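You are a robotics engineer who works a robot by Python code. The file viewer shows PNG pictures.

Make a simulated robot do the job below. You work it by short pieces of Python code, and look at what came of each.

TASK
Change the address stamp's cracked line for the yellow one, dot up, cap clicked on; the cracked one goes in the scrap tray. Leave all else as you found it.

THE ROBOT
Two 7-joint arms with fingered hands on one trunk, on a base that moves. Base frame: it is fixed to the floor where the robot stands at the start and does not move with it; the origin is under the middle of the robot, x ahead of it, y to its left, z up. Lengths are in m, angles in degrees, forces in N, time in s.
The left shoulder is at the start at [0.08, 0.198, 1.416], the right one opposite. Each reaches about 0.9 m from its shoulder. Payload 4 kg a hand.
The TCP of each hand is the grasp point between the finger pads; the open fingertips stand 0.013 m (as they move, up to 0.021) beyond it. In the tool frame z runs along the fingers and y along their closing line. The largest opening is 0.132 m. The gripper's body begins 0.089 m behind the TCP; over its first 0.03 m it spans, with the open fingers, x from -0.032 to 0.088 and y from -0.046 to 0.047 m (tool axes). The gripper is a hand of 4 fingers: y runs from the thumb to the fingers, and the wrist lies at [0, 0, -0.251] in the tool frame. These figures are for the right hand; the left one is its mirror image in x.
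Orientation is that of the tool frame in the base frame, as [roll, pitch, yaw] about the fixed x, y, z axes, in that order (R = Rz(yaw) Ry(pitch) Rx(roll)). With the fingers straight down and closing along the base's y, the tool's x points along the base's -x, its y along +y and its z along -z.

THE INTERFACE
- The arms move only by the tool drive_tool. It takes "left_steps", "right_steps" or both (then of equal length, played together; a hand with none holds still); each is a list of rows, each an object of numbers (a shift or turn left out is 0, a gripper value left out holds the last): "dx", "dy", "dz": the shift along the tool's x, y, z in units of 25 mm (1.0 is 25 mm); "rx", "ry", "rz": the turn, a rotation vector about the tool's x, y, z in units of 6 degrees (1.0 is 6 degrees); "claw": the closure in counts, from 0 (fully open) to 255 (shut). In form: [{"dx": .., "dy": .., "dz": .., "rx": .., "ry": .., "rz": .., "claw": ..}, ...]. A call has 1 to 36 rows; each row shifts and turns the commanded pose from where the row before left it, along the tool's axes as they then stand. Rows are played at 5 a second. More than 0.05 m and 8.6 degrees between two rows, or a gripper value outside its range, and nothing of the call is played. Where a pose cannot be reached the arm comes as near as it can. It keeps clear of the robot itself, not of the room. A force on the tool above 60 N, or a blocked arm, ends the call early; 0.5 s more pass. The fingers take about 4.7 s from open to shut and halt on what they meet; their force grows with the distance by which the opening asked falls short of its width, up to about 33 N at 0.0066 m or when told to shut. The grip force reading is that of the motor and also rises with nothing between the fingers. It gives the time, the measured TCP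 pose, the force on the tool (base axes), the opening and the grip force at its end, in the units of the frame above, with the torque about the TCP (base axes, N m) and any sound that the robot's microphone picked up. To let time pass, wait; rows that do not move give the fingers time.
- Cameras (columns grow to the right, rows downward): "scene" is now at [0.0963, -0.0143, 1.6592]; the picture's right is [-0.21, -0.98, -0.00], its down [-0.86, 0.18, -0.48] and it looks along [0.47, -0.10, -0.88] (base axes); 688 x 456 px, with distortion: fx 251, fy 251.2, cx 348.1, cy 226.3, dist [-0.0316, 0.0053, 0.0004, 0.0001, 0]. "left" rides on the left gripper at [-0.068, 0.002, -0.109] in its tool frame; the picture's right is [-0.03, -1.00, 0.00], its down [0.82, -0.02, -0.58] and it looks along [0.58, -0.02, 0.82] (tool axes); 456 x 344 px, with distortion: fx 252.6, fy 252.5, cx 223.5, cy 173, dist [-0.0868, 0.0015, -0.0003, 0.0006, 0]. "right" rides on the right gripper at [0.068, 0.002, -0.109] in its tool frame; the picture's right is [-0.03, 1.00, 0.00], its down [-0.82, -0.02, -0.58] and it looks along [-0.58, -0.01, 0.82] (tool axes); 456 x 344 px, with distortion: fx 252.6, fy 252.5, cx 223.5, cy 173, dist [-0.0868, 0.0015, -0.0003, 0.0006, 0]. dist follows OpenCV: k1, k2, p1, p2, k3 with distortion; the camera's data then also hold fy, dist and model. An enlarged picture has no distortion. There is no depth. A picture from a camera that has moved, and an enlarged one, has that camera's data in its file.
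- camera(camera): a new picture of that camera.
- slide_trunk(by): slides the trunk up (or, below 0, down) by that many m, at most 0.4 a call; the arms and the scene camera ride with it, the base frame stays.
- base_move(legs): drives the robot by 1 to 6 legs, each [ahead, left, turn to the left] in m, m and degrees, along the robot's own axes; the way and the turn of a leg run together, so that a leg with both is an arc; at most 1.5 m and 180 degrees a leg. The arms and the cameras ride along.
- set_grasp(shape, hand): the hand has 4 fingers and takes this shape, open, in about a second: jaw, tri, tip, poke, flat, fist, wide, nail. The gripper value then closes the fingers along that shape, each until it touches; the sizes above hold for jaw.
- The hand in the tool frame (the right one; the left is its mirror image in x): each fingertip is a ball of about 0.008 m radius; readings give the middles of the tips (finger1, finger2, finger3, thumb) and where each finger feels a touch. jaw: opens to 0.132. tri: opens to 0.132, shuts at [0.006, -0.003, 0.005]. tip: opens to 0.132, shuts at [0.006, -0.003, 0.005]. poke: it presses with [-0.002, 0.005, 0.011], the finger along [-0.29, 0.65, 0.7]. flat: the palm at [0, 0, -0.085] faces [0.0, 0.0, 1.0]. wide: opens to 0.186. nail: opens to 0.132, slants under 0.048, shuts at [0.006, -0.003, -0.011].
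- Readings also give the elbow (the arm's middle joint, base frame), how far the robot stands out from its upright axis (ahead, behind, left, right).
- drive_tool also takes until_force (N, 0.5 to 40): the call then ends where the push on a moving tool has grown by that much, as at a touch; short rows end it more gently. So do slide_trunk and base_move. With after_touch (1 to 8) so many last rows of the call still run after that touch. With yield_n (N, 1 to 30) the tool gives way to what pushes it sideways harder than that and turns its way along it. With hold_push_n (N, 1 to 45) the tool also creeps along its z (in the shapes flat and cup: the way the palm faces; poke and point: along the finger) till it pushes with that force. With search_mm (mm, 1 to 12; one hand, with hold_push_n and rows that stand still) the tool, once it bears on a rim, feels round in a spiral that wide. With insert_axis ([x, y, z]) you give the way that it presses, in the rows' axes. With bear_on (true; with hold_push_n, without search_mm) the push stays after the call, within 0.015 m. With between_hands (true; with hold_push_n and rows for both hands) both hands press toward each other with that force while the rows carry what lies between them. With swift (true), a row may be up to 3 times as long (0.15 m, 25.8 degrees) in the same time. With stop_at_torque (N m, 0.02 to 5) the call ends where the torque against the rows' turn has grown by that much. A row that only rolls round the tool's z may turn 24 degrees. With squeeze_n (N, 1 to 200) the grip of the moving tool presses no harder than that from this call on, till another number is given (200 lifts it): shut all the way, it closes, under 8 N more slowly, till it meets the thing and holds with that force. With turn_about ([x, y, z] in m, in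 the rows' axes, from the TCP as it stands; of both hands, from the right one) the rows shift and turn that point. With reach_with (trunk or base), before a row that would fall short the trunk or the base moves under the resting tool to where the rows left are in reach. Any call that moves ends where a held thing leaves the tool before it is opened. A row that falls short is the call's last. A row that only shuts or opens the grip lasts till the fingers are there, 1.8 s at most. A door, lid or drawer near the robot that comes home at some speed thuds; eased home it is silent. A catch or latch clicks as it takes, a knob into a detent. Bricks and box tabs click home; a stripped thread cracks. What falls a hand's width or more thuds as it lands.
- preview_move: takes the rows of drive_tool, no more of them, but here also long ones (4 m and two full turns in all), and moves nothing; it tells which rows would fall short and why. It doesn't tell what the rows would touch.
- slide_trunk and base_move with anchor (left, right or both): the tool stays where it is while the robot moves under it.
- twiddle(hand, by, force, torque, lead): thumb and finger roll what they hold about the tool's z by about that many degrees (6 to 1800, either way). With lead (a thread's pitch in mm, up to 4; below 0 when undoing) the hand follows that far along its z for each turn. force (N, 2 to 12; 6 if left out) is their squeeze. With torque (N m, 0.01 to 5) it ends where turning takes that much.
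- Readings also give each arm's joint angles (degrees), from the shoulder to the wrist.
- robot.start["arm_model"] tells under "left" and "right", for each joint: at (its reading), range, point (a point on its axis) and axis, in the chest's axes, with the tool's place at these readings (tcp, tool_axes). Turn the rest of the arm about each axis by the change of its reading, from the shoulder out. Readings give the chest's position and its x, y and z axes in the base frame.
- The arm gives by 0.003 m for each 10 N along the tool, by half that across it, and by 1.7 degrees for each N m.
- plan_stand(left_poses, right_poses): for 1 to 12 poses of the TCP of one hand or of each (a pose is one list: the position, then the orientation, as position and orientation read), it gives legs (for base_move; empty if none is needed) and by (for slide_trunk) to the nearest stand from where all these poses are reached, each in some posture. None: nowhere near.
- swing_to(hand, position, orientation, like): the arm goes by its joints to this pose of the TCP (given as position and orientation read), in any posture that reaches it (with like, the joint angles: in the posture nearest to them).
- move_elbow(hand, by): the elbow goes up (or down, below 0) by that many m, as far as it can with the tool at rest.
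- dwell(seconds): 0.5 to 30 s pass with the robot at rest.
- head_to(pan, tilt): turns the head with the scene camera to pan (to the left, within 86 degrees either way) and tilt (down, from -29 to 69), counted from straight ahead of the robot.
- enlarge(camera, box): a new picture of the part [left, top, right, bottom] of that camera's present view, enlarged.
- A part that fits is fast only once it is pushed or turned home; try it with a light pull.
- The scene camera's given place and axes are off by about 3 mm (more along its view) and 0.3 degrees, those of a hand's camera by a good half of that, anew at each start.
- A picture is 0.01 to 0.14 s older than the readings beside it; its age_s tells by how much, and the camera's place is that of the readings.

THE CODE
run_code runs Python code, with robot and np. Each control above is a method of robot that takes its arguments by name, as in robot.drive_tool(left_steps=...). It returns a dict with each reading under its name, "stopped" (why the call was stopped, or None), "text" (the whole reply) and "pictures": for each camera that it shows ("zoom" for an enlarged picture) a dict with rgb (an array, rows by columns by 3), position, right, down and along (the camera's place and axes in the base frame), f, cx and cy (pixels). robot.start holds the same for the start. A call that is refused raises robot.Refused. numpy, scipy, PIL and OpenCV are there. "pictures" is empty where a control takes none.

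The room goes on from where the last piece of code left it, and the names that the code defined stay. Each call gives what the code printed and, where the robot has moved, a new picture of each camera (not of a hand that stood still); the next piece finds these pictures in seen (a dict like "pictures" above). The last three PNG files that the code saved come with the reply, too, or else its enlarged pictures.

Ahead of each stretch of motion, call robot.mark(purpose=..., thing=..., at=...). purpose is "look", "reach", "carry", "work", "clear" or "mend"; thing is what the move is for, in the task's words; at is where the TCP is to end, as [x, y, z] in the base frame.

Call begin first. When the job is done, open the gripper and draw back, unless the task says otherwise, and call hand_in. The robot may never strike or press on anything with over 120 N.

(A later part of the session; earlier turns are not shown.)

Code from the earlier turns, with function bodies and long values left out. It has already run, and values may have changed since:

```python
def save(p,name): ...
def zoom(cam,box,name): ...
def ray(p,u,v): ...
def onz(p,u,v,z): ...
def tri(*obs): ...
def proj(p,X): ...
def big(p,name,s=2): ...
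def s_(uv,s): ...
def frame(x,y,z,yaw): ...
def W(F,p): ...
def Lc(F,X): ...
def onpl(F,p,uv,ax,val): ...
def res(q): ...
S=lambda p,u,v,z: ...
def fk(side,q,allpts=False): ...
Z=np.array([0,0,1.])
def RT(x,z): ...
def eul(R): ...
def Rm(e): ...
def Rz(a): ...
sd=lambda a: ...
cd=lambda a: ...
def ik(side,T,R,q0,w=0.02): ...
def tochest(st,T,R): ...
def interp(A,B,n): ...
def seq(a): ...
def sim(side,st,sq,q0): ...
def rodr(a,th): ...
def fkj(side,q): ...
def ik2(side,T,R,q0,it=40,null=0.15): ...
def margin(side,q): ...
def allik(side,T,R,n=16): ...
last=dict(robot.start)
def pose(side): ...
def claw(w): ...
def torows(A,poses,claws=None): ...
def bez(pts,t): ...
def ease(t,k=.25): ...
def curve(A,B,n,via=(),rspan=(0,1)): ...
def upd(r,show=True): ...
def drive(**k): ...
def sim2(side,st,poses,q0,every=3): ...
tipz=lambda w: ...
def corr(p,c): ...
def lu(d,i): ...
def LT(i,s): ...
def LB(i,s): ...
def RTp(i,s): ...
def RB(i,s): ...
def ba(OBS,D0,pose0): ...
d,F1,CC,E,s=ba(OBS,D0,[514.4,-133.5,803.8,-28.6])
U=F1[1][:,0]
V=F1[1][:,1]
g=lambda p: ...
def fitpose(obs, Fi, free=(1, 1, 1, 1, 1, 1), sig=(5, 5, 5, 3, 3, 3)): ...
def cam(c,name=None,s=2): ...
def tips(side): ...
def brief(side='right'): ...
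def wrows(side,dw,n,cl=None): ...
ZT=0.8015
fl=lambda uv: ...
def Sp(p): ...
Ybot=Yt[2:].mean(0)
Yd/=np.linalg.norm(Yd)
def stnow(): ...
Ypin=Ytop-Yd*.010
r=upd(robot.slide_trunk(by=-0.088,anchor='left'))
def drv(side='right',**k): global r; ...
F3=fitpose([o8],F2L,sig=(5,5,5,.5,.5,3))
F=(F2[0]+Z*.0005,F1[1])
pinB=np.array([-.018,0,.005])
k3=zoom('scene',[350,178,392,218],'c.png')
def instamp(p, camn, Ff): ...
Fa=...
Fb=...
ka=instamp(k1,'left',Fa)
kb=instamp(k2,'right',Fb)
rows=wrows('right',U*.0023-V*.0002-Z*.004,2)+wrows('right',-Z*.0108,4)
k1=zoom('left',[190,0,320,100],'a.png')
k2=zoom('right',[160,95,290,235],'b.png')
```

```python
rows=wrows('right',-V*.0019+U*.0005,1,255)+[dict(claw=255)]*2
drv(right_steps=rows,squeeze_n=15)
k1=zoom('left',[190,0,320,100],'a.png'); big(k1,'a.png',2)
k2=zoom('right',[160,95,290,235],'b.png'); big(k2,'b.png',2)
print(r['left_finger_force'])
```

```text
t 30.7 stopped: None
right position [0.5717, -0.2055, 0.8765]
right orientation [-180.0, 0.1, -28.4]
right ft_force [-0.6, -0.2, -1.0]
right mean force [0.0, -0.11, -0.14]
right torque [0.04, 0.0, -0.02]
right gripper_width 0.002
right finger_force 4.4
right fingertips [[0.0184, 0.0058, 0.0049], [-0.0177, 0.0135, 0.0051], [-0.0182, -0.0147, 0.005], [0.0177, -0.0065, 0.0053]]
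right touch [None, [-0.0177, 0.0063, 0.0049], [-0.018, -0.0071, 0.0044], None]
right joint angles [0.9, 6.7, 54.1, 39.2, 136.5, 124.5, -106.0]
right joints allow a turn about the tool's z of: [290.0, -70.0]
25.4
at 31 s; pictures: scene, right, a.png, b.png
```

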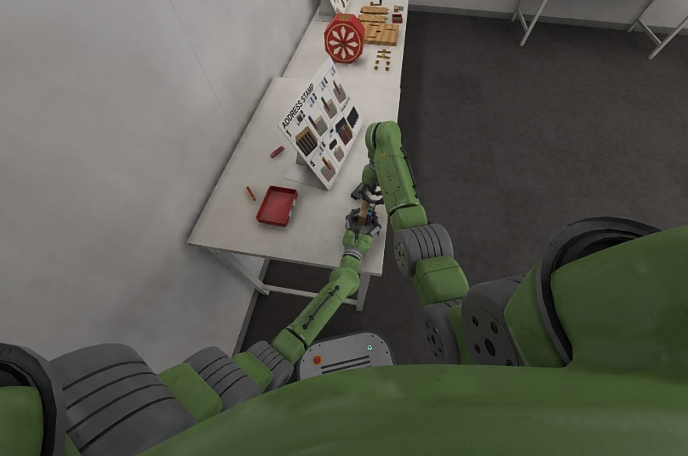

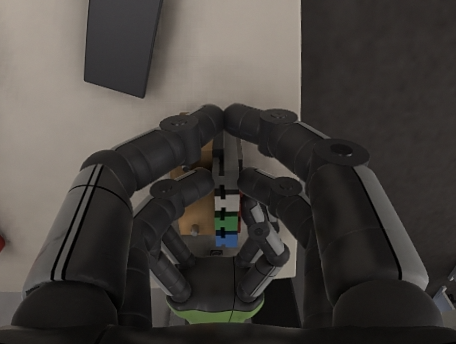

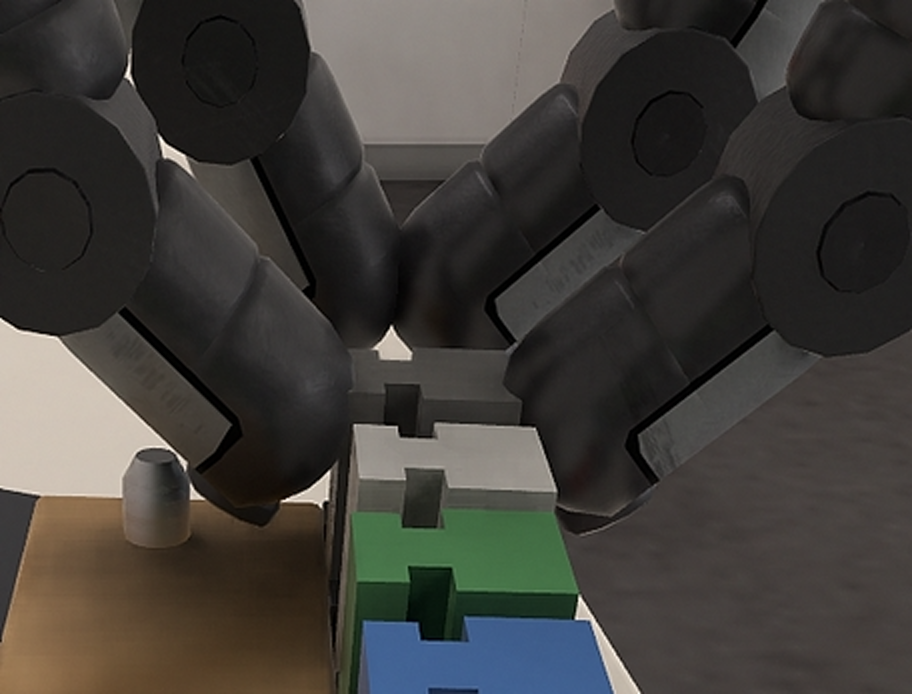

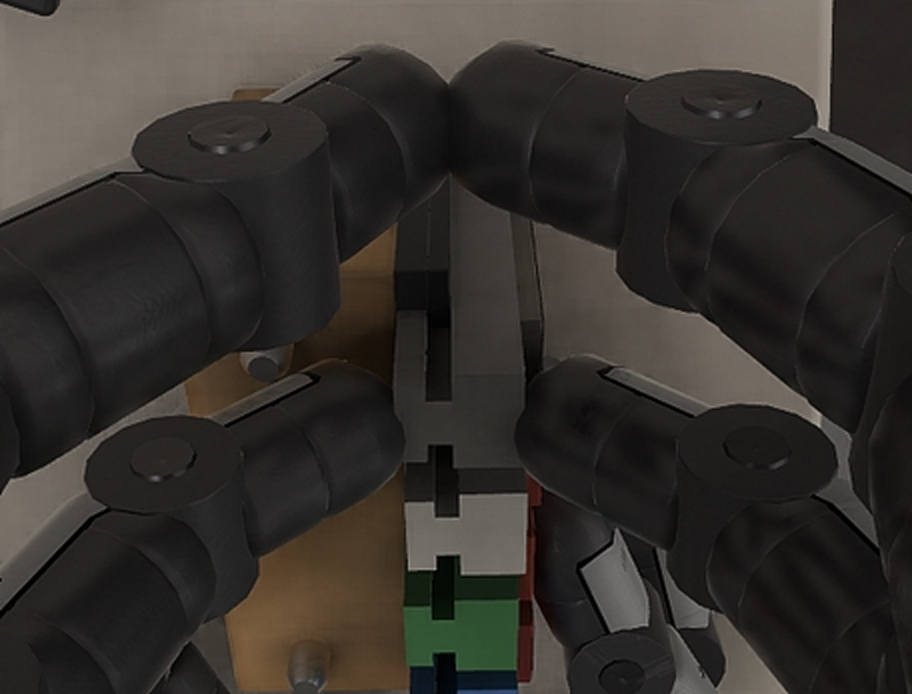

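```python
robot.mark(purpose='work',thing='cracked line',at=(pose('right')[0]+Z*.08).tolist())
A=pose('right'); ps=curve(A,(A[0]+Z*.08,A[1]),14)
drv(right_steps=torows(A,ps),until_force=6)
pl=cam('left','a.png')
```

```text
t 34.6 stopped: None
right position [0.5728, -0.2049, 0.956]
right orientation [-180.0, 0.1, -28.4]
right ft_force [0.1, -0.1, -0.1]
right torque [-0.02, 0.03, -0.01]
right gripper_width 0.005
right finger_force 2.3
right fingertips [[0.0178, 0.0062, 0.0032], [-0.0179, 0.0127, 0.0051], [-0.0177, -0.0129, 0.0048], [0.0181, -0.0073, 0.0043]]
right touch [None, [-0.0178, 0.0068, 0.0049], [-0.0174, -0.006, 0.0048], None]
right joint angles [0.9, 6.4, 66.9, 34.7, 127.2, 138.5, -115.2]
right joints allow a turn about the tool's z of: [300.0, -70.0]
at 35 s; pictures: scene, right, a.png
```

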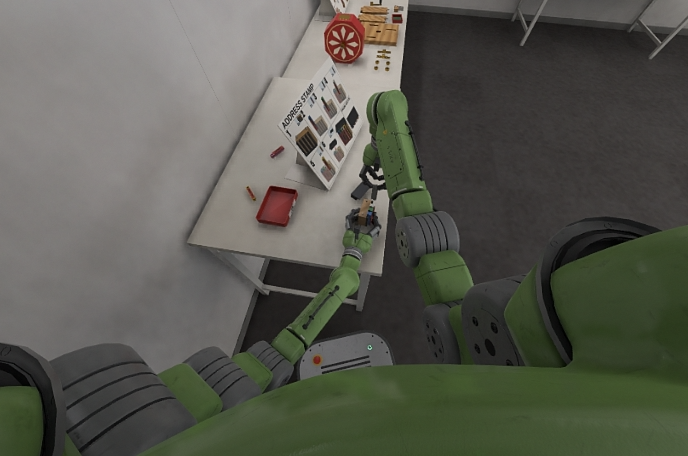

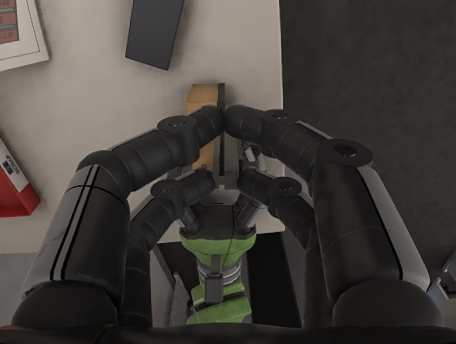

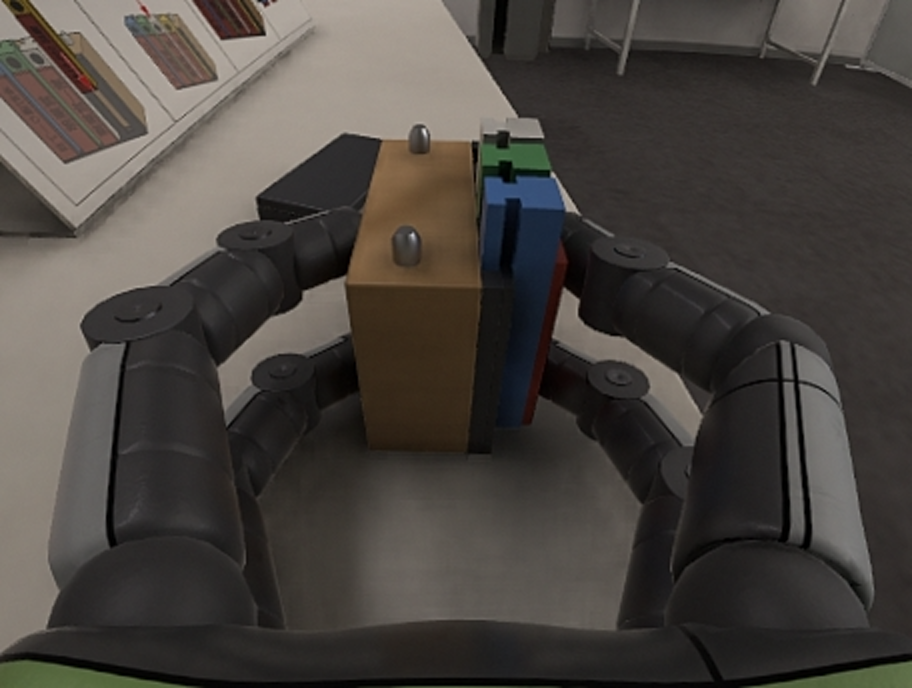

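```python
k3=zoom('scene',[352,190,388,222],'c.png'); big(k3,'c.png',2)
nb=np.array([.93,-.369]); 
def baseclear(x,y,h):
    c=[np.array([x,y])+Rz(h)[:2,:2]@np.array(v) for v in [(.13,.13),(.13,-.13)]]
    return min((np.array([.356,-.14])-k)@nb for k in c)-.1
LHn=pose('left'); Lw=LHn[0]-LHn[1][:,2]*.251
for a in (0,-6):
  RY=RT(Yd,-(cd(a)*Z+sd(a)*Yd)); YT=Ypin-RY@pinB; Yw=YT-RY[:,2]*.251
  for zt in (1.329,1.27):
    best=[]
    for x in np.arange(0,.2,.01):
      for y in np.arange(-.05,.22,.01):
        for h in range(0,55,5):
            Q=Rz(h); sr=np.array([x,y,zt])+Q@[.081,-.198,0]; sl=np.array([x,y,zt])+Q@[.081,.198,0]
            dr=np.linalg.norm(sr-Yw); dl=np.linalg.norm(sl-Lw); bc=baseclear(x,y,h)
            if dr<.62 and dl<.615 and bc>.035: best.append((round(np.hypot(x,y)+h*.004,3),round(x,2),round(y,2),h,round(dr,3),round(dl,3),round(bc,3)))
    best.sort(); print(a,zt,len(best)); print(np.array(best[:5]))
```

```text
0 1.329 4
[[ 0.275  0.09   0.03  45.     0.619  0.611  0.039]
 [ 0.291  0.09   0.01  50.     0.615  0.608  0.038]
 [ 0.292  0.09   0.02  50.     0.61   0.612  0.042]
 [ 0.304  0.1    0.03  50.     0.598  0.611  0.036]]
0 1.27 318
[[ 0.24   0.08   0.06  35.     0.62   0.577  0.05 ]
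 [ 0.24   0.09   0.08  30.     0.618  0.578  0.046]
 [ 0.241  0.1    0.1   25.     0.617  0.579  0.043]
 [ 0.243  0.09   0.05  35.     0.617  0.567  0.037]
 [ 0.243  0.11   0.12  20.     0.617  0.582  0.041]]
-6 1.329 19
[[ 0.243  0.09   0.05  35.     0.614  0.61   0.037]
 [ 0.245  0.08   0.03  40.     0.617  0.611  0.043]
 [ 0.248  0.09   0.06  35.     0.61   0.615  0.041]
 [ 0.251  0.07   0.01  45.     0.62   0.613  0.05 ]
 [ 0.258  0.09   0.04  40.     0.604  0.611  0.038]]
-6 1.27 528
[[ 0.208  0.09   0.06  25.     0.62   0.559  0.037]
 [ 0.208  0.1    0.08  20.     0.619  0.56   0.036]
 [ 0.209  0.11   0.1   15.     0.618  0.562  0.035]
 [ 0.21   0.12   0.12  10.     0.618  0.565  0.036]
 [ 0.211  0.13   0.14   5.     0.618  0.569  0.039]]
at 35 s; pictures: c.png
```

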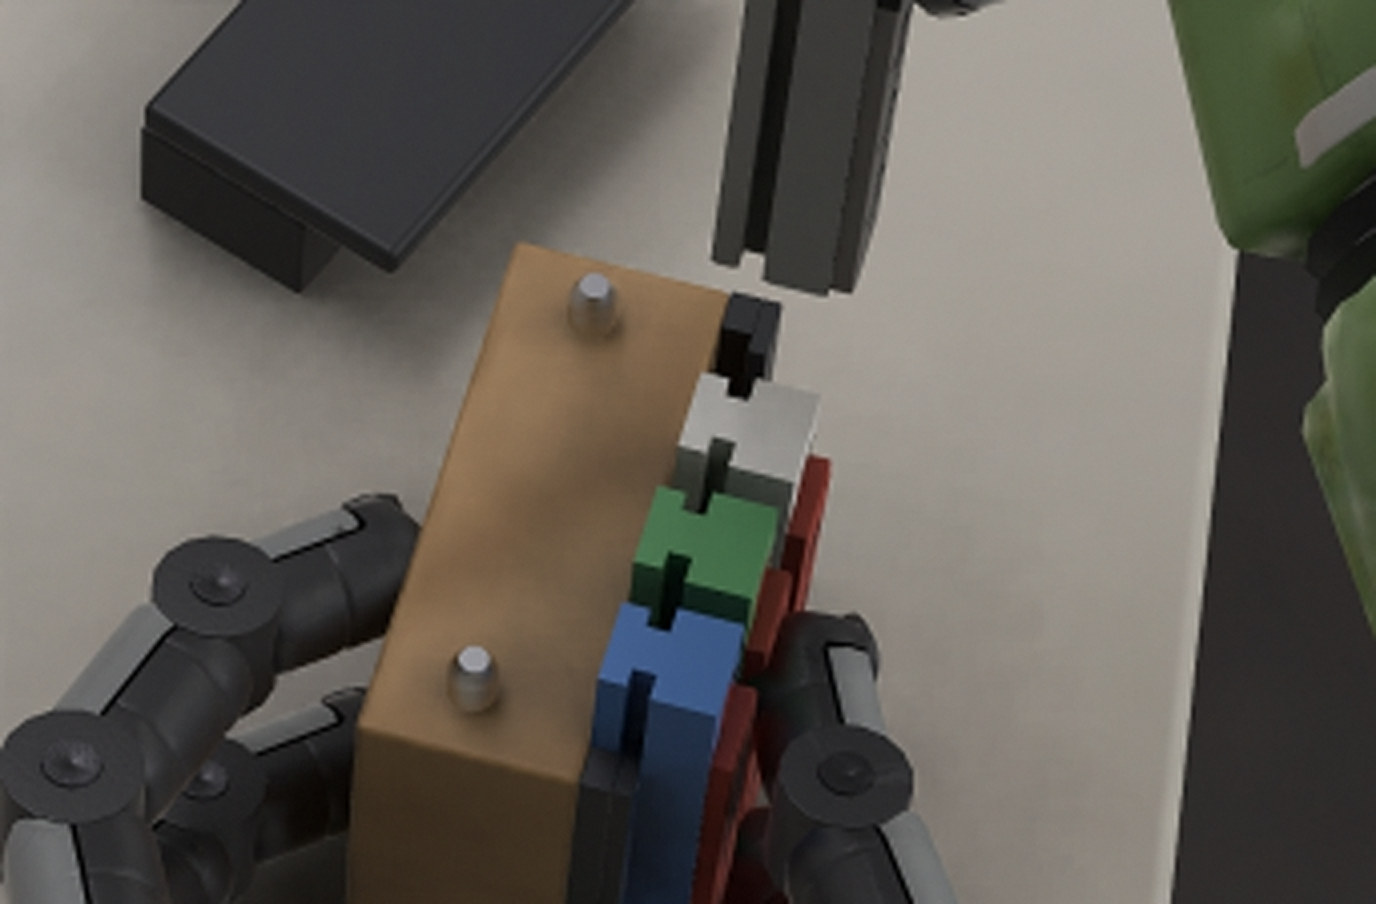

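```python
st2=(.105,.125,20,1.264)
def emul(st,T,R):
    t,r_=tochest(st,T,R); s=stnow(); Q=Rz(s[2]); return (Q@t+np.array([s[0],s[1],s[3]]),Q@r_)
Xh=np.array([1.,0,0]); RD=RT(Xh,sd(35)*Xh-cd(35)*Z)
DROP=(np.array([.668,.128,.8085])-RD@(pinB+[0,0,.063]),RD); print(DROP[0])
Dup=(DROP[0]+Z*.09,RD)
aY=-5; RY=RT(Yd,-(cd(aY)*Z+sd(aY)*Yd)); YG=(Ypin-RY@pinB,RY)
pre=emul((*st2[:3],1.329),*Dup); print(pre[0])
Rs=[pre,emul(st2,*DROP),emul(st2,YG[0]+Z*.07,RY),emul(st2,*YG)]
Ls=[emul((*st2[:3],1.329),*LHn)]+[emul(st2,*LHn)]*3
print(robot.preview_move(left_steps=torows(pose('left'),Ls),right_steps=torows(pose('right'),Rs))['text'])
q=np.array(last['left_joint angles'])
for t in np.linspace(0,1,6): q,e=ik2('left',*tochest((.105*t,.125*t,20*t,1.329),*LHn),q); print(q.round(0),round(e,1))
q,e=ik2('left',*tochest(st2,*LHn),q); print(q.round(0),round(e,1))
q=np.array(last['right_joint angles'])
for p_ in Rs: q,e=ik2('right',*tochest(stnow(),*p_),q); print(q.round(0),round(e,1))
# clearance of right hand to the card's near edge while the base moves
ct=np.array([.7616,.0645,1.06]); cb=np.array([.681,-.061,.802])
def segd(X,a,b):
    t=np.clip((X-a)@(b-a)/((b-a)@(b-a)),0,1); return np.linalg.norm(X-a-np.outer(t,b-a),axis=1)
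HP=np.array([[.088,0,-.09],[.088,0,-.12],[.018,0,.013],[-.018,0,.07],[.035,.05,-.05],[.035,-.05,-.05]])
for t in np.linspace(0,1,6):
    X=(pre[0]+HP@pre[1].T)@Rz(20*t).T+np.r_[Rz(10*t-10)[:2,:2]@[.105*t,.125*t],0]; print(segd(X,cb,ct).min().round(3),end=' ')
print(baseclear(*st2[:3]))
```

```text
[0.6437 0.128  0.8745]
[ 0.5107 -0.1818  0.9642]
every row is in reach
left fingertips at the last pose, as now bent (base frame): [[0.325, -0.405, 0.916], [0.321, -0.401, 0.88], [0.28, -0.437, 0.88], [0.284, -0.441, 0.917]]
right fingertips at the last pose, as now bent (base frame): [[0.681, -0.123, 0.881], [0.645, -0.131, 0.876], [0.645, -0.105, 0.876], [0.681, -0.11, 0.881]]
[-47.   4.  -1.  71.  62.  22.  21.] 0.0
[-55.   7.  -1.  66.  64.  27.  18.] 0.0
[-63.  11.  -1.  62.  64.  31.  17.] 0.0
[-70.  15.  -1.  56.  63.  35.  17.] 0.0
[-76.  20.  -1.  49.  61.  39.  18.] 0.0
[-83.  25.  -1.  40.  57.  42.  22.] 0.0
[-83.  12.  13.  55.  81.  39.  -5.] 0.0
[-12. -38.  68.  86. 130. 103. -93.] 0.0
[-12. -38.  64.  86. 132.  99. -90.] 0.0
[  -8.   31.   44.   26.  139.  119. -124.] 0.0
[  -8.   33.   30.   31.  145.  109. -118.] 0.0
0.217 0.159 0.109 0.079 0.092 0.107 0.047585578075142604
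at 35 s; pictures: scene
```

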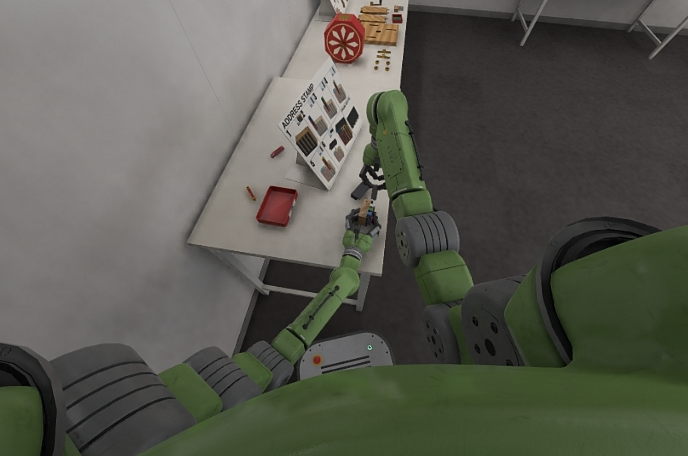

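```python
def armpts(side,q):
    T,R_,_,ps=fkj(side,q); ps=np.vstack([ps[1:],T]); return np.vstack([np.linspace(a,b,8) for a,b in zip(ps[:-1],ps[1:])])
from scipy.spatial.distance import cdist
qL2,_=ik2('left',*tochest(st2,*LHn),np.array([-83,20,-5,60,70,35,10.]))
for pit,az in [(35,0),(25,0),(20,5),(10,5)]:
    Xh=np.array([cd(az),sd(az),0]); RD=RT(Xh,sd(pit)*Xh-cd(pit)*Z); DROP=(np.array([.668,.128,.8085])-RD@(pinB+[0,0,.063]),RD)
    q,e=ik2('right',*tochest(st2,*DROP),np.array(last['right_joint angles'])); dm=cdist(armpts('left',qL2),armpts('right',q)); print(pit,q.round(0),dm.min().round(3),np.unravel_index(dm.argmin(),dm.shape))
    pre=emul((*st2[:3],1.329),DROP[0]+Z*.085,RD); print(pre[0],[segd((pre[0]+HP@pre[1].T)@Rz(20*t).T+np.r_[Rz(10*t-10)[:2,:2]@[.105*t,.125*t],0],cb,ct).min().round(3) for t in np.linspace(.5,1,6)])
```

```text
35 [-12. -38.  64.  86. 132.  99. -90.] 0.119 (np.int64(29), np.int64(19))
[ 0.5107 -0.1818  0.9592] [np.float64(0.088), np.float64(0.078), np.float64(0.08), np.float64(0.092), np.float64(0.105), np.float64(0.107)]
25 [  -8.  -30.   70.   74.  132.  112. -101.] 0.133 (np.int64(29), np.int64(15))
[ 0.5218 -0.1858  0.9624] [np.float64(0.088), np.float64(0.078), np.float64(0.078), np.float64(0.082), np.float64(0.079), np.float64(0.086)]
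20 [  -5.  -25.   70.   70.  134.  118. -112.] 0.141 (np.int64(29), np.int64(15))
[ 0.5274 -0.1884  0.9633] [np.float64(0.088), np.float64(0.078), np.float64(0.073), np.float64(0.066), np.float64(0.065), np.float64(0.073)]
10 [  -2.  -14.   71.   56.  130.  130. -121.] 0.176 (np.int64(29), np.int64(14))
[ 0.5392 -0.1915  0.9633] [np.float64(0.088), np.float64(0.07), np.float64(0.053), np.float64(0.033), np.float64(0.042), np.float64(0.056)]
at 35 s; pictures: none, as the robot has not moved
```

```python
pit,az=20,3
Xh=np.array([cd(az),sd(az),0]); RD=RT(Xh,sd(pit)*Xh-cd(pit)*Z); DROP=(np.array([.668,.128,.8085])-RD@(pinB+[0,0,.063]),RD)
pre=emul((*st2[:3],1.329),DROP[0]+Z*.085,RD)
robot.mark(purpose='carry',thing='cracked line',at=DROP[0].tolist())
A=pose('right'); drv(right_steps=torows(A,curve(A,pre,6,via=[A[0]+Z*.01])))
assert r['stopped'] is None and r['right_touch'][1] is not None
r=upd(robot.base_move(legs=[[.1257,.1054,20]],anchor='left'))
```

```text
t 36.2 stopped: None
right position [0.5273, -0.1879, 0.9644]
right orientation [-180.0, -19.8, -16.9]
right ft_force [0.4, -0.2, 0.5]
right torque [0.0, -0.03, -0.04]
right gripper_width 0.005
right finger_force 2.8
right fingertips [[0.0178, 0.0062, 0.0032], [-0.0179, 0.0127, 0.0051], [-0.0177, -0.0129, 0.0048], [0.0181, -0.0073, 0.0043]]
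right touch [None, [-0.0178, 0.0064, 0.0058], [-0.0184, -0.0063, 0.0046], None]
right joint angles [-5.4, -25.9, 74.7, 68.1, 130.6, 121.7, -111.9]
right joints allow a turn about the tool's z of: [300.0, -60.0]
time_s: 40.5
left_position: [0.5264, -0.1635, 0.8331]
left_orientation: [-179.7, 80.9, 152.1]
left_ft_force: [-0.7, 0.4, 0.0]
left_torque: [0.02, 0.01, -0.03]
left_gripper_width: 0.0412
left_finger_force: 25.5
left_shape: jaw
left_fingertips: [[-0.0184, 0.0271, 0.0039], [0.0184, 0.0277, 0.0032], [0.0181, -0.0273, 0.0042], [-0.0188, -0.0272, 0.0036]]
left_touch: [[-0.018, 0.0216, 0.0035], [0.0179, 0.0225, 0.004], [0.018, -0.0221, 0.0048], [-0.019, -0.0218, 0.0035]]
left_joint angles: [-83.1, 28.4, -9.6, 46.4, 59.4, 42.2, 19.2]
left_elbow: [0.1866, 0.1884, 1.0315]
right_position: [0.6633, 0.1299, 0.9641]
right_orientation: [-180.0, -20.2, 3.4]
right_ft_force: [-0.6, -0.3, -0.6]
right_torque: [0.02, 0.03, -0.02]
right_gripper_width: 0.005
right_finger_force: 2.9
right_shape: jaw
right_fingertips: [[0.0178, 0.0062, 0.0032], [-0.0179, 0.0127, 0.0051], [-0.0177, -0.0129, 0.0048], [0.0181, -0.0073, 0.0043]]
right_touch: [-, [-0.0182, 0.0067, 0.0048], [-0.0191, -0.0064, 0.0056], -]
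right_joint angles: [-5.6, -25.9, 74.5, 68.2, 130.5, 121.4, -111.5]
right_elbow: [0.3157, 0.0004, 1.0919]
trunk travel left (down, up): [-0.739, 0.101]
robot x, y, heading: [0.1026, 0.1222, 20.5]
stands out: [0.573, 0.275, 0.278, 0.452]
chest position: [0.106, 0.1228, 1.3302]
chest axes: [[0.9373, 0.3484, -0.0015], [-0.3484, 0.9373, 0.0012], [0.0019, -0.0006, 1.0]]
head pan, tilt: [-12.0, 61.3]
at 41 s; pictures: scene, right
```

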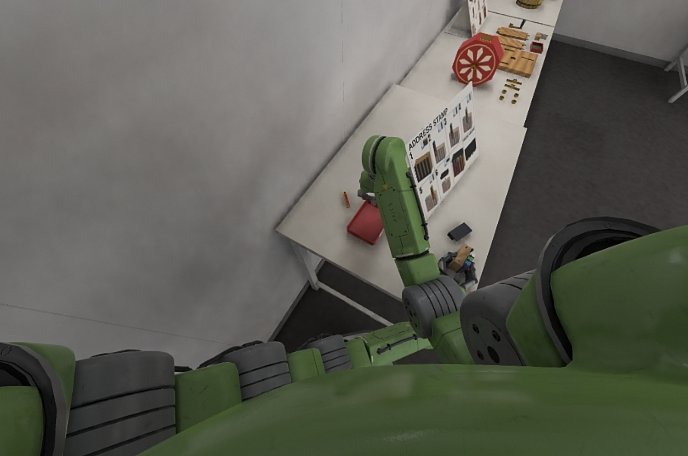

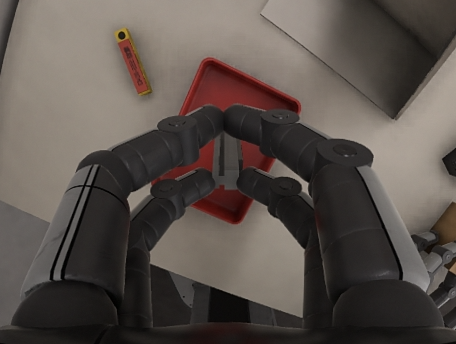

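```python
m1=zoom('right',[95,20,170,102],'a.png'); big(m1,'a.png',3)
m2=zoom('right',[170,100,290,220],'b.png'); big(m2,'b.png',2)
m2c=corr(m2,CC['right']); T,R=pose('right')
for pv in (0,10,20):
    zz=R@Rm([0,-pv,0])
    print(pv,(proj(m2c,[T+R@pinB+zz@np.array(v)/1000 for v in [(8,7,-4),(-5,7,-4),(8,7,63)]])*2).round(0).tolist())
r=upd(robot.slide_trunk(by=-0.065,anchor='left'),False); print(r['stopped']); brief('right'); brief('left')
```

```text
0 [[513.0, 415.0], [512.0, 525.0], [488.0, 118.0]]
10 [[513.0, 401.0], [513.0, 524.0], [488.0, 194.0]]
20 [[512.0, 389.0], [513.0, 521.0], [488.0, 271.0]]
None
right position [0.6617, 0.1312, 0.8984]
right orientation [-180.0, -20.2, 3.4]
right ft_force [-0.6, 0.0, 0.1]
right torque [-0.03, 0.02, 0.0]
right gripper_width 0.005
right finger_force 2.8
right fingertips [[0.0178, 0.0062, 0.0032], [-0.0179, 0.0127, 0.0051], [-0.0177, -0.0129, 0.0048], [0.0181, -0.0073, 0.0043]]
right touch [None, [-0.018, 0.0072, 0.0049], [-0.018, -0.0078, 0.0056], None]
right joint angles [-5.6, -25.9, 74.5, 68.3, 130.6, 121.3, -111.4]
left position [0.5261, -0.1638, 0.8333]
left orientation [-179.9, 80.9, 151.8]
left ft_force [-0.6, -0.1, -0.3]
left torque [-0.01, 0.0, 0.0]
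left gripper_width 0.0412
left finger_force 25.3
left fingertips [[-0.0184, 0.0271, 0.0039], [0.0184, 0.0277, 0.0032], [0.0181, -0.0273, 0.0042], [-0.0188, -0.0272, 0.0036]]
left touch [[-0.0186, 0.0217, 0.0035], [0.0174, 0.0221, 0.0036], [0.0183, -0.0219, 0.0055], [-0.0192, -0.0221, 0.0051]]
left joint angles [-83.2, 19.0, -4.0, 66.8, 83.9, 39.5, -9.0]
at 42 s; pictures: scene, right, a.png, b.png
```

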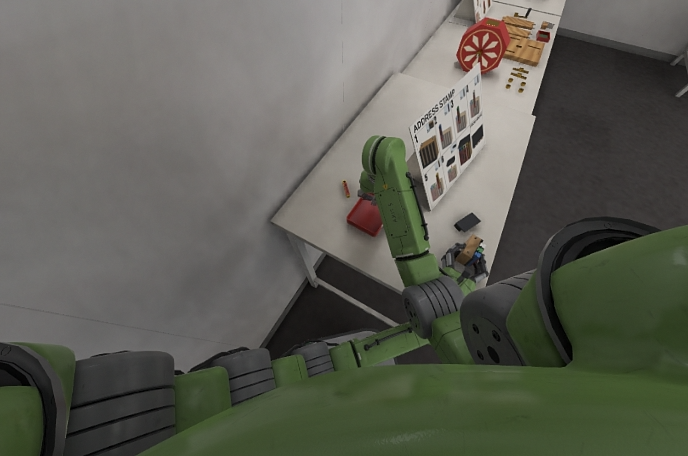

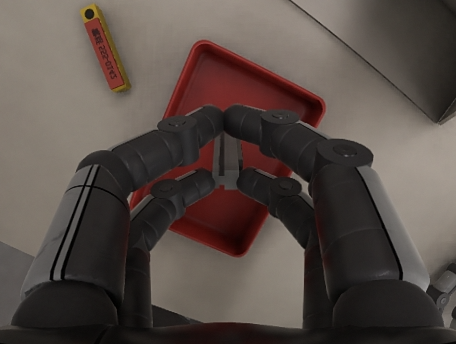

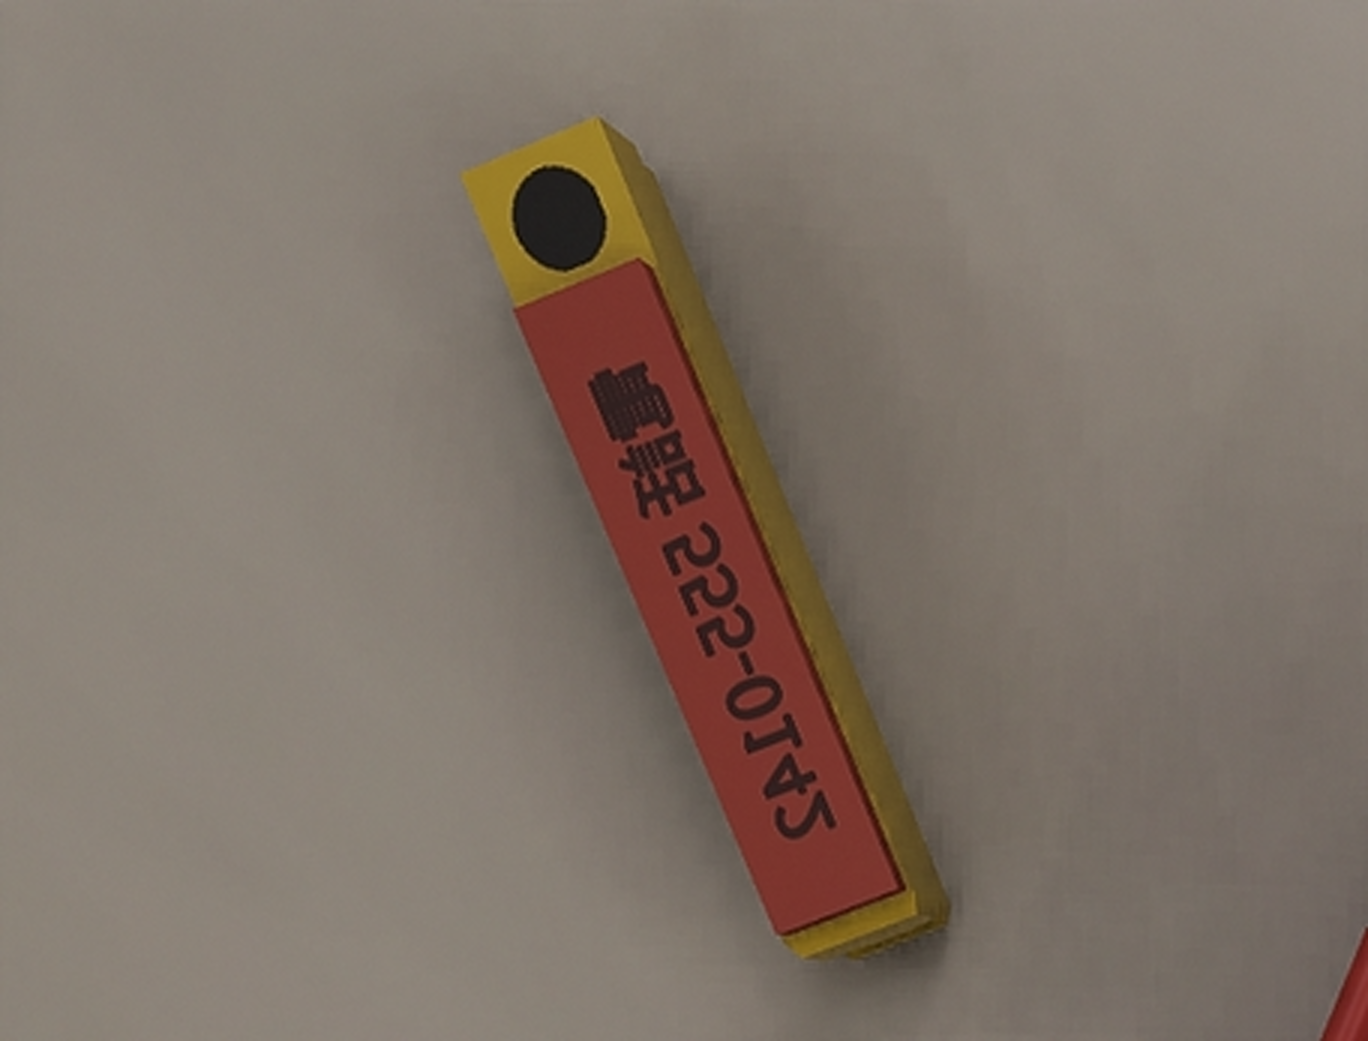

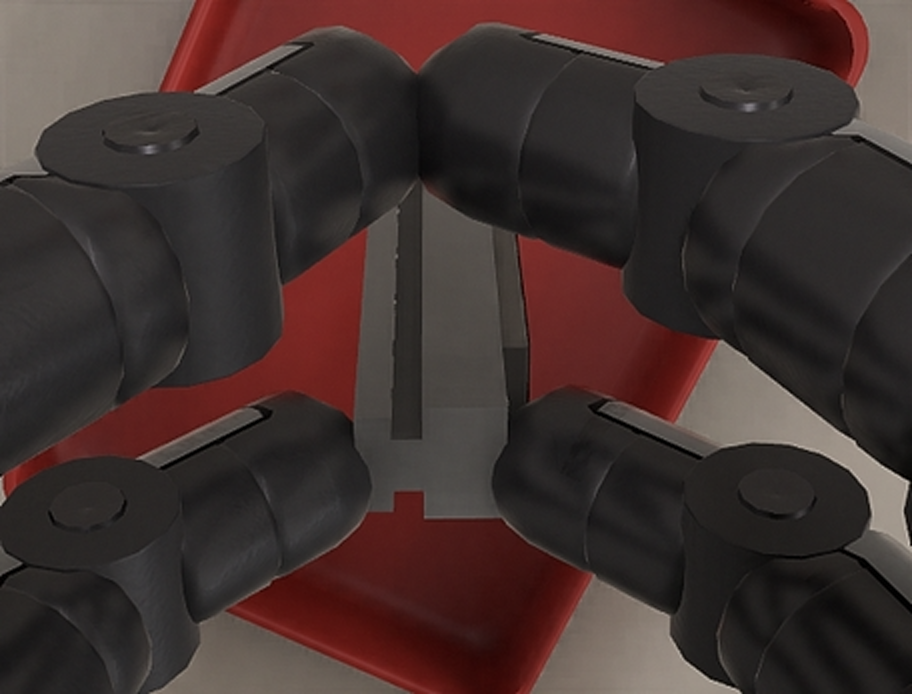

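```python
m3=zoom('right',[60,0,155,100],'a.png'); big(m3,'a.png',3)
pit=38
RD=RT(Xh,sd(pit)*Xh-cd(pit)*Z); DROP=(np.array([.674,.129,.8115])-RD@(pinB+[0,0,.063]),RD)
A=pose('right'); rows=torows(A,curve(A,DROP,5)+[(DROP[0]-Z*.002*i,RD) for i in (1,2,3)])
pv=robot.preview_move(right_steps=rows)['text']; print(pv); assert pv.startswith('every')
robot.mark(purpose='carry',thing='cracked line',at=(DROP[0]-Z*.004).tolist())
drv(right_steps=rows,until_force=1.5)
```

```text
every row is in reach
right fingertips at the last pose, as now bent (base frame): [[0.664, 0.122, 0.878], [0.637, 0.114, 0.855], [0.635, 0.14, 0.855], [0.663, 0.135, 0.878]]
t 44.6 stopped: None
right position [0.6478, 0.127, 0.8704]
right orientation [-179.9, -37.9, 2.8]
right ft_force [-0.3, 0.1, 0.3]
right torque [0.0, -0.02, 0.02]
right gripper_width 0.005
right finger_force 2.9
right fingertips [[0.0178, 0.0062, 0.0032], [-0.0179, 0.0127, 0.0051], [-0.0177, -0.0129, 0.0048], [0.0181, -0.0073, 0.0043]]
right touch [None, [-0.0178, 0.0074, 0.0047], [-0.0185, -0.0064, 0.0043], None]
right joint angles [-11.6, -38.6, 60.8, 89.1, 134.5, 92.6, -90.0]
right joints allow a turn about the tool's z of: [160.0, -90.0]
at 45 s; pictures: scene, right, a.png
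```

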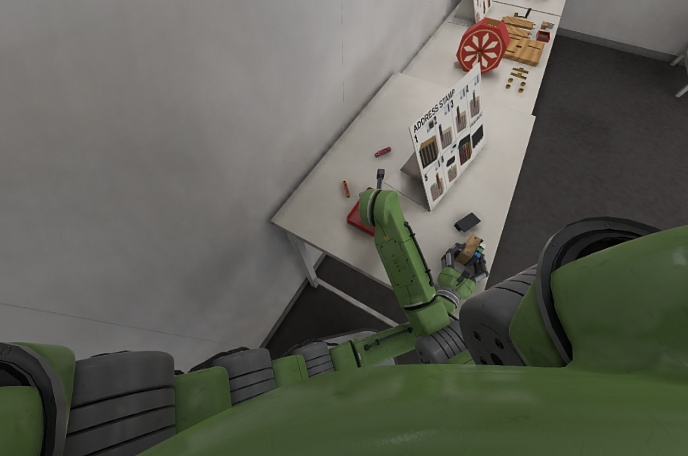

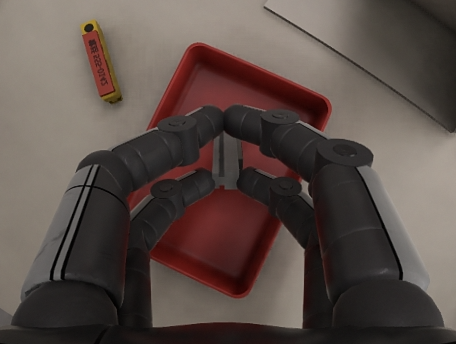

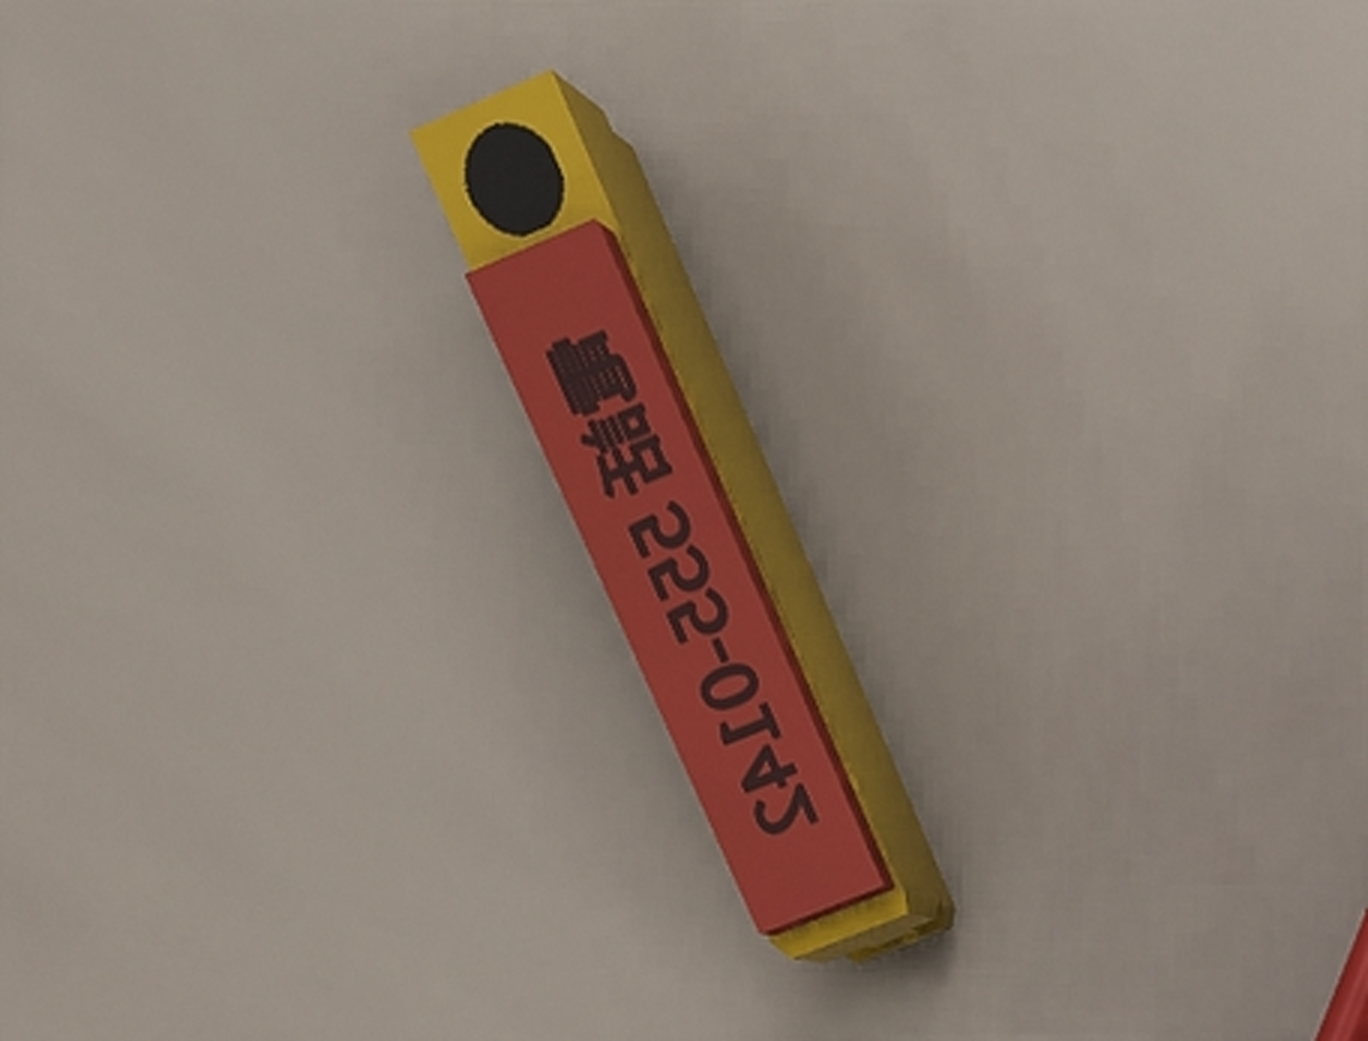

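```python
m2=zoom('right',[170,100,290,220],'b.png'); big(m2,'b.png',2)
robot.mark(purpose='clear',thing='cracked line',at=pose('right')[0].tolist())
drv(right_steps=[dict(claw=claw(.025))])
m4=zoom('right',[55,10,150,110],'a.png'); big(m4,'a.png',3)
```

```text
t 45.9 stopped: None
right position [0.6477, 0.1272, 0.8705]
right orientation [-179.9, -37.9, 2.8]
right ft_force [0.5, 0.1, 0.4]
right mean force [-0.11, 0.08, 0.2]
right torque [-0.01, 0.01, 0.06]
right gripper_width 0.0248
right finger_force 0.0
right fingertips [[0.0183, 0.0199, 0.0043], [-0.0185, 0.0212, 0.0051], [-0.0181, -0.0212, 0.0045], [0.0179, -0.0208, 0.0052]]
right joint angles [-11.6, -38.6, 60.8, 89.1, 134.5, 92.7, -90.0]
right joints allow a turn about the tool's z of: [160.0, -90.0]
at 46 s; pictures: scene, right, b.png, a.png
```

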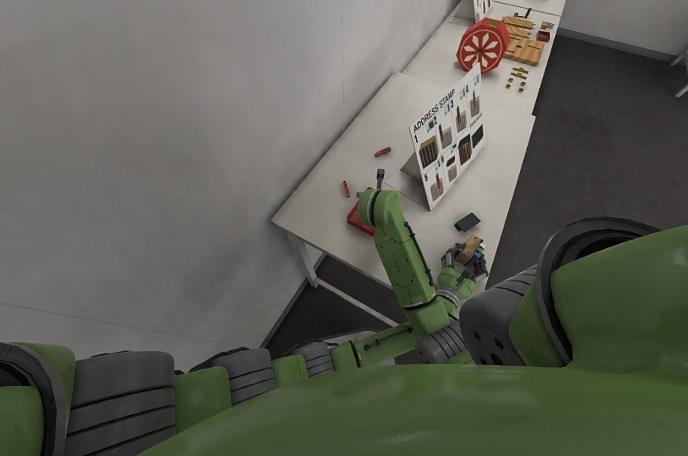

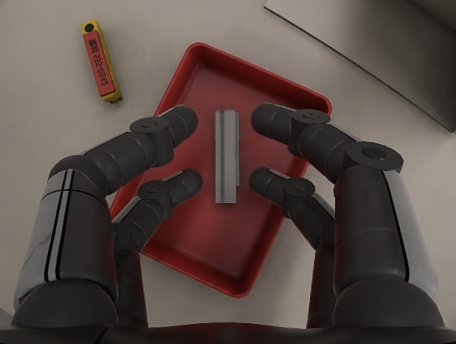

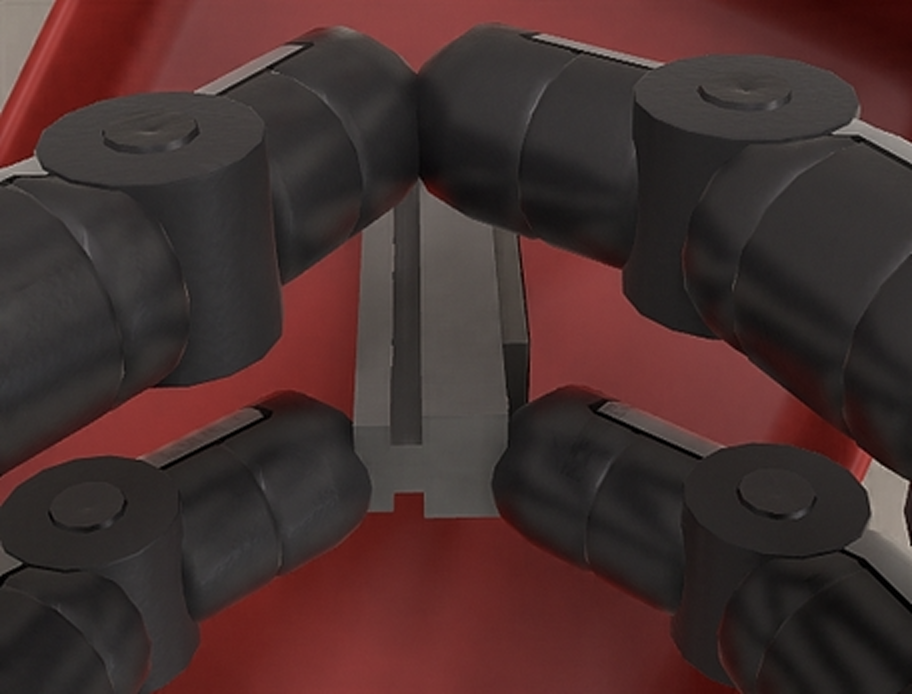

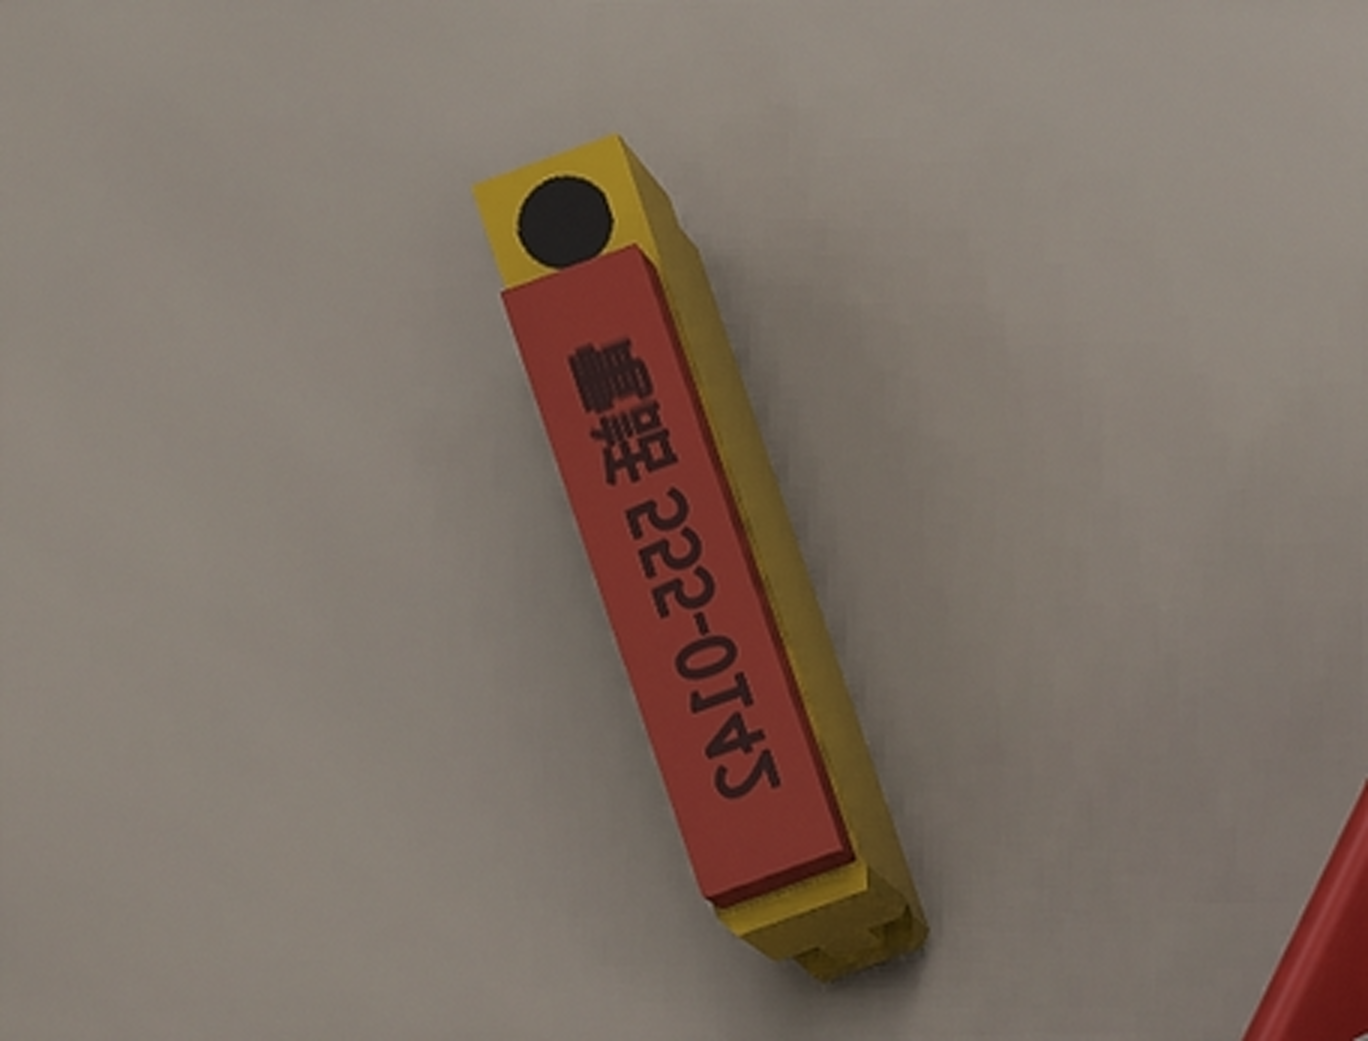

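```python
LL=66.94; LD=14.3; LR=16.88
def ypts(tl,tr,rtl,rtr,rbl,rbr,bl,br):
    return [((-6.5,LD,LL),tl),((6.5,LD,LL),tr),((-5.96,LR,LL-12),rtl),((5.96,LR,LL-12),rtr),((-5.96,LR,2.),rbl),((5.96,LR,2.),rbr),((-6.5,LD,0),bl),((6.5,LD,0),br)]
FY0=(np.array([Ybot[0],Ybot[1],ZT]),np.stack([[Yd[1],-Yd[0],0],Z,Yd],1))
oy=[(m1,'right',3,ypts((461,175),(597,117),(513,310),(637,258),(778,934),(897,884),(800,959),(917,911))),
    (m3,'right',3,ypts((410,133),(552,69),(465,275),(594,219),(761,933),(882,885),(791,959),(907,913))),
    (m4,'right',3,ypts((472,186),(617,134),(501,292),(634,243),(704,897),(842,848),(736,937),(868,889)))]
for o in oy:
    o[3].pop();o[3].pop()
    fitpose([o],FY0,sig=(5,5,.01,.01,.01,3))
FY=fitpose(oy,FY0,sig=(5,5,5,.01,.01,3)); print(FY)
print([ (1000*onpl(FY,corr(m4,CC['right']),s_(uv,3),2,0)).round(1) for uv in [(736,937),(868,889),(830,982),(928,940),(815,950),(872,931)]])
Yd=FY[1][:,2]
aY=-4; RY=RT(Yd,-(cd(aY)*Z+sd(aY)*Yd))
Ypin=W(FY,(0,.0112,.054)); YG=(Ypin-RY@pinB,RY); Ypre=(YG[0]+Z*.022,RY)
A=pose('right'); rows=torows(A,curve(A,Ypre,11,via=[A[0]+Z*.04,Ypre[0]+Z*.05]))
pv=robot.preview_move(right_steps=rows+torows(Ypre,[YG]))['text']; print(pv); assert pv.startswith('every') and abs(FY[0][2]-ZT)<.003
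robot.mark(purpose='reach',thing='yellow line',at=YG[0].tolist())
drv(right_steps=rows); print(Ypre[0],eul(RY))
m5=zoom('right',[170,110,290,240],'a.png'); big(m5,'a.png',3)
```

```text
fit shift uvw [-1.98  0.    3.92] rot [ 0.   -0.03  0.  ] rms 0.82
fit shift uvw [-0.09  0.    4.02] rot [ 0.  -0.2  0. ] rms 0.92
fit shift uvw [-1.25  0.    5.12] rot [ 0.  -0.1  0. ] rms 1.25
fit shift uvw [-0.6   1.79  3.61] rot [-0.   -0.09 -0.  ] rms 3.22
(array([0.6987, 0.2164, 0.8033]), array([[ 0.3658,  0.    ,  0.9307],
       [-0.9307,  0.    ,  0.3658],
       [ 0.    ,  1.    , -0.    ]]))
[array([-5.8, 13.4,  0. ]), array([ 5.6, 13.5,  0. ]), array([-4.2,  0.5,  0. ]), array([ 5.4,  1.7, -0. ]), array([-2.3,  6.9,  0. ]), array([2.6, 6.6, 0. ])]
every row is in reach
right fingertips at the last pose, as now bent (base frame): [[0.789, 0.231, 0.817], [0.756, 0.217, 0.814], [0.74, 0.256, 0.814], [0.774, 0.268, 0.817]]
t 48.6 stopped: None
right position [0.7665, 0.2435, 0.8426]
right orientation [179.7, -3.8, 21.4]
right ft_force [-0.7, 0.2, 0.7]
right torque [-0.04, 0.0, 0.0]
right gripper_width 0.0249
right finger_force 0.1
right fingertips [[0.0183, 0.0199, 0.0043], [-0.0185, 0.0212, 0.0051], [-0.0181, -0.0212, 0.0045], [0.0179, -0.0208, 0.0052]]
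right joint angles [-8.1, 33.4, 38.0, 23.4, 143.2, 110.9, -118.9]
right joints allow a turn about the tool's z of: [300.0, -50.0]
[0.7653 0.2426 0.8427] [180.      -4.      21.4572]
at 49 s; pictures: scene, right, a.png
```

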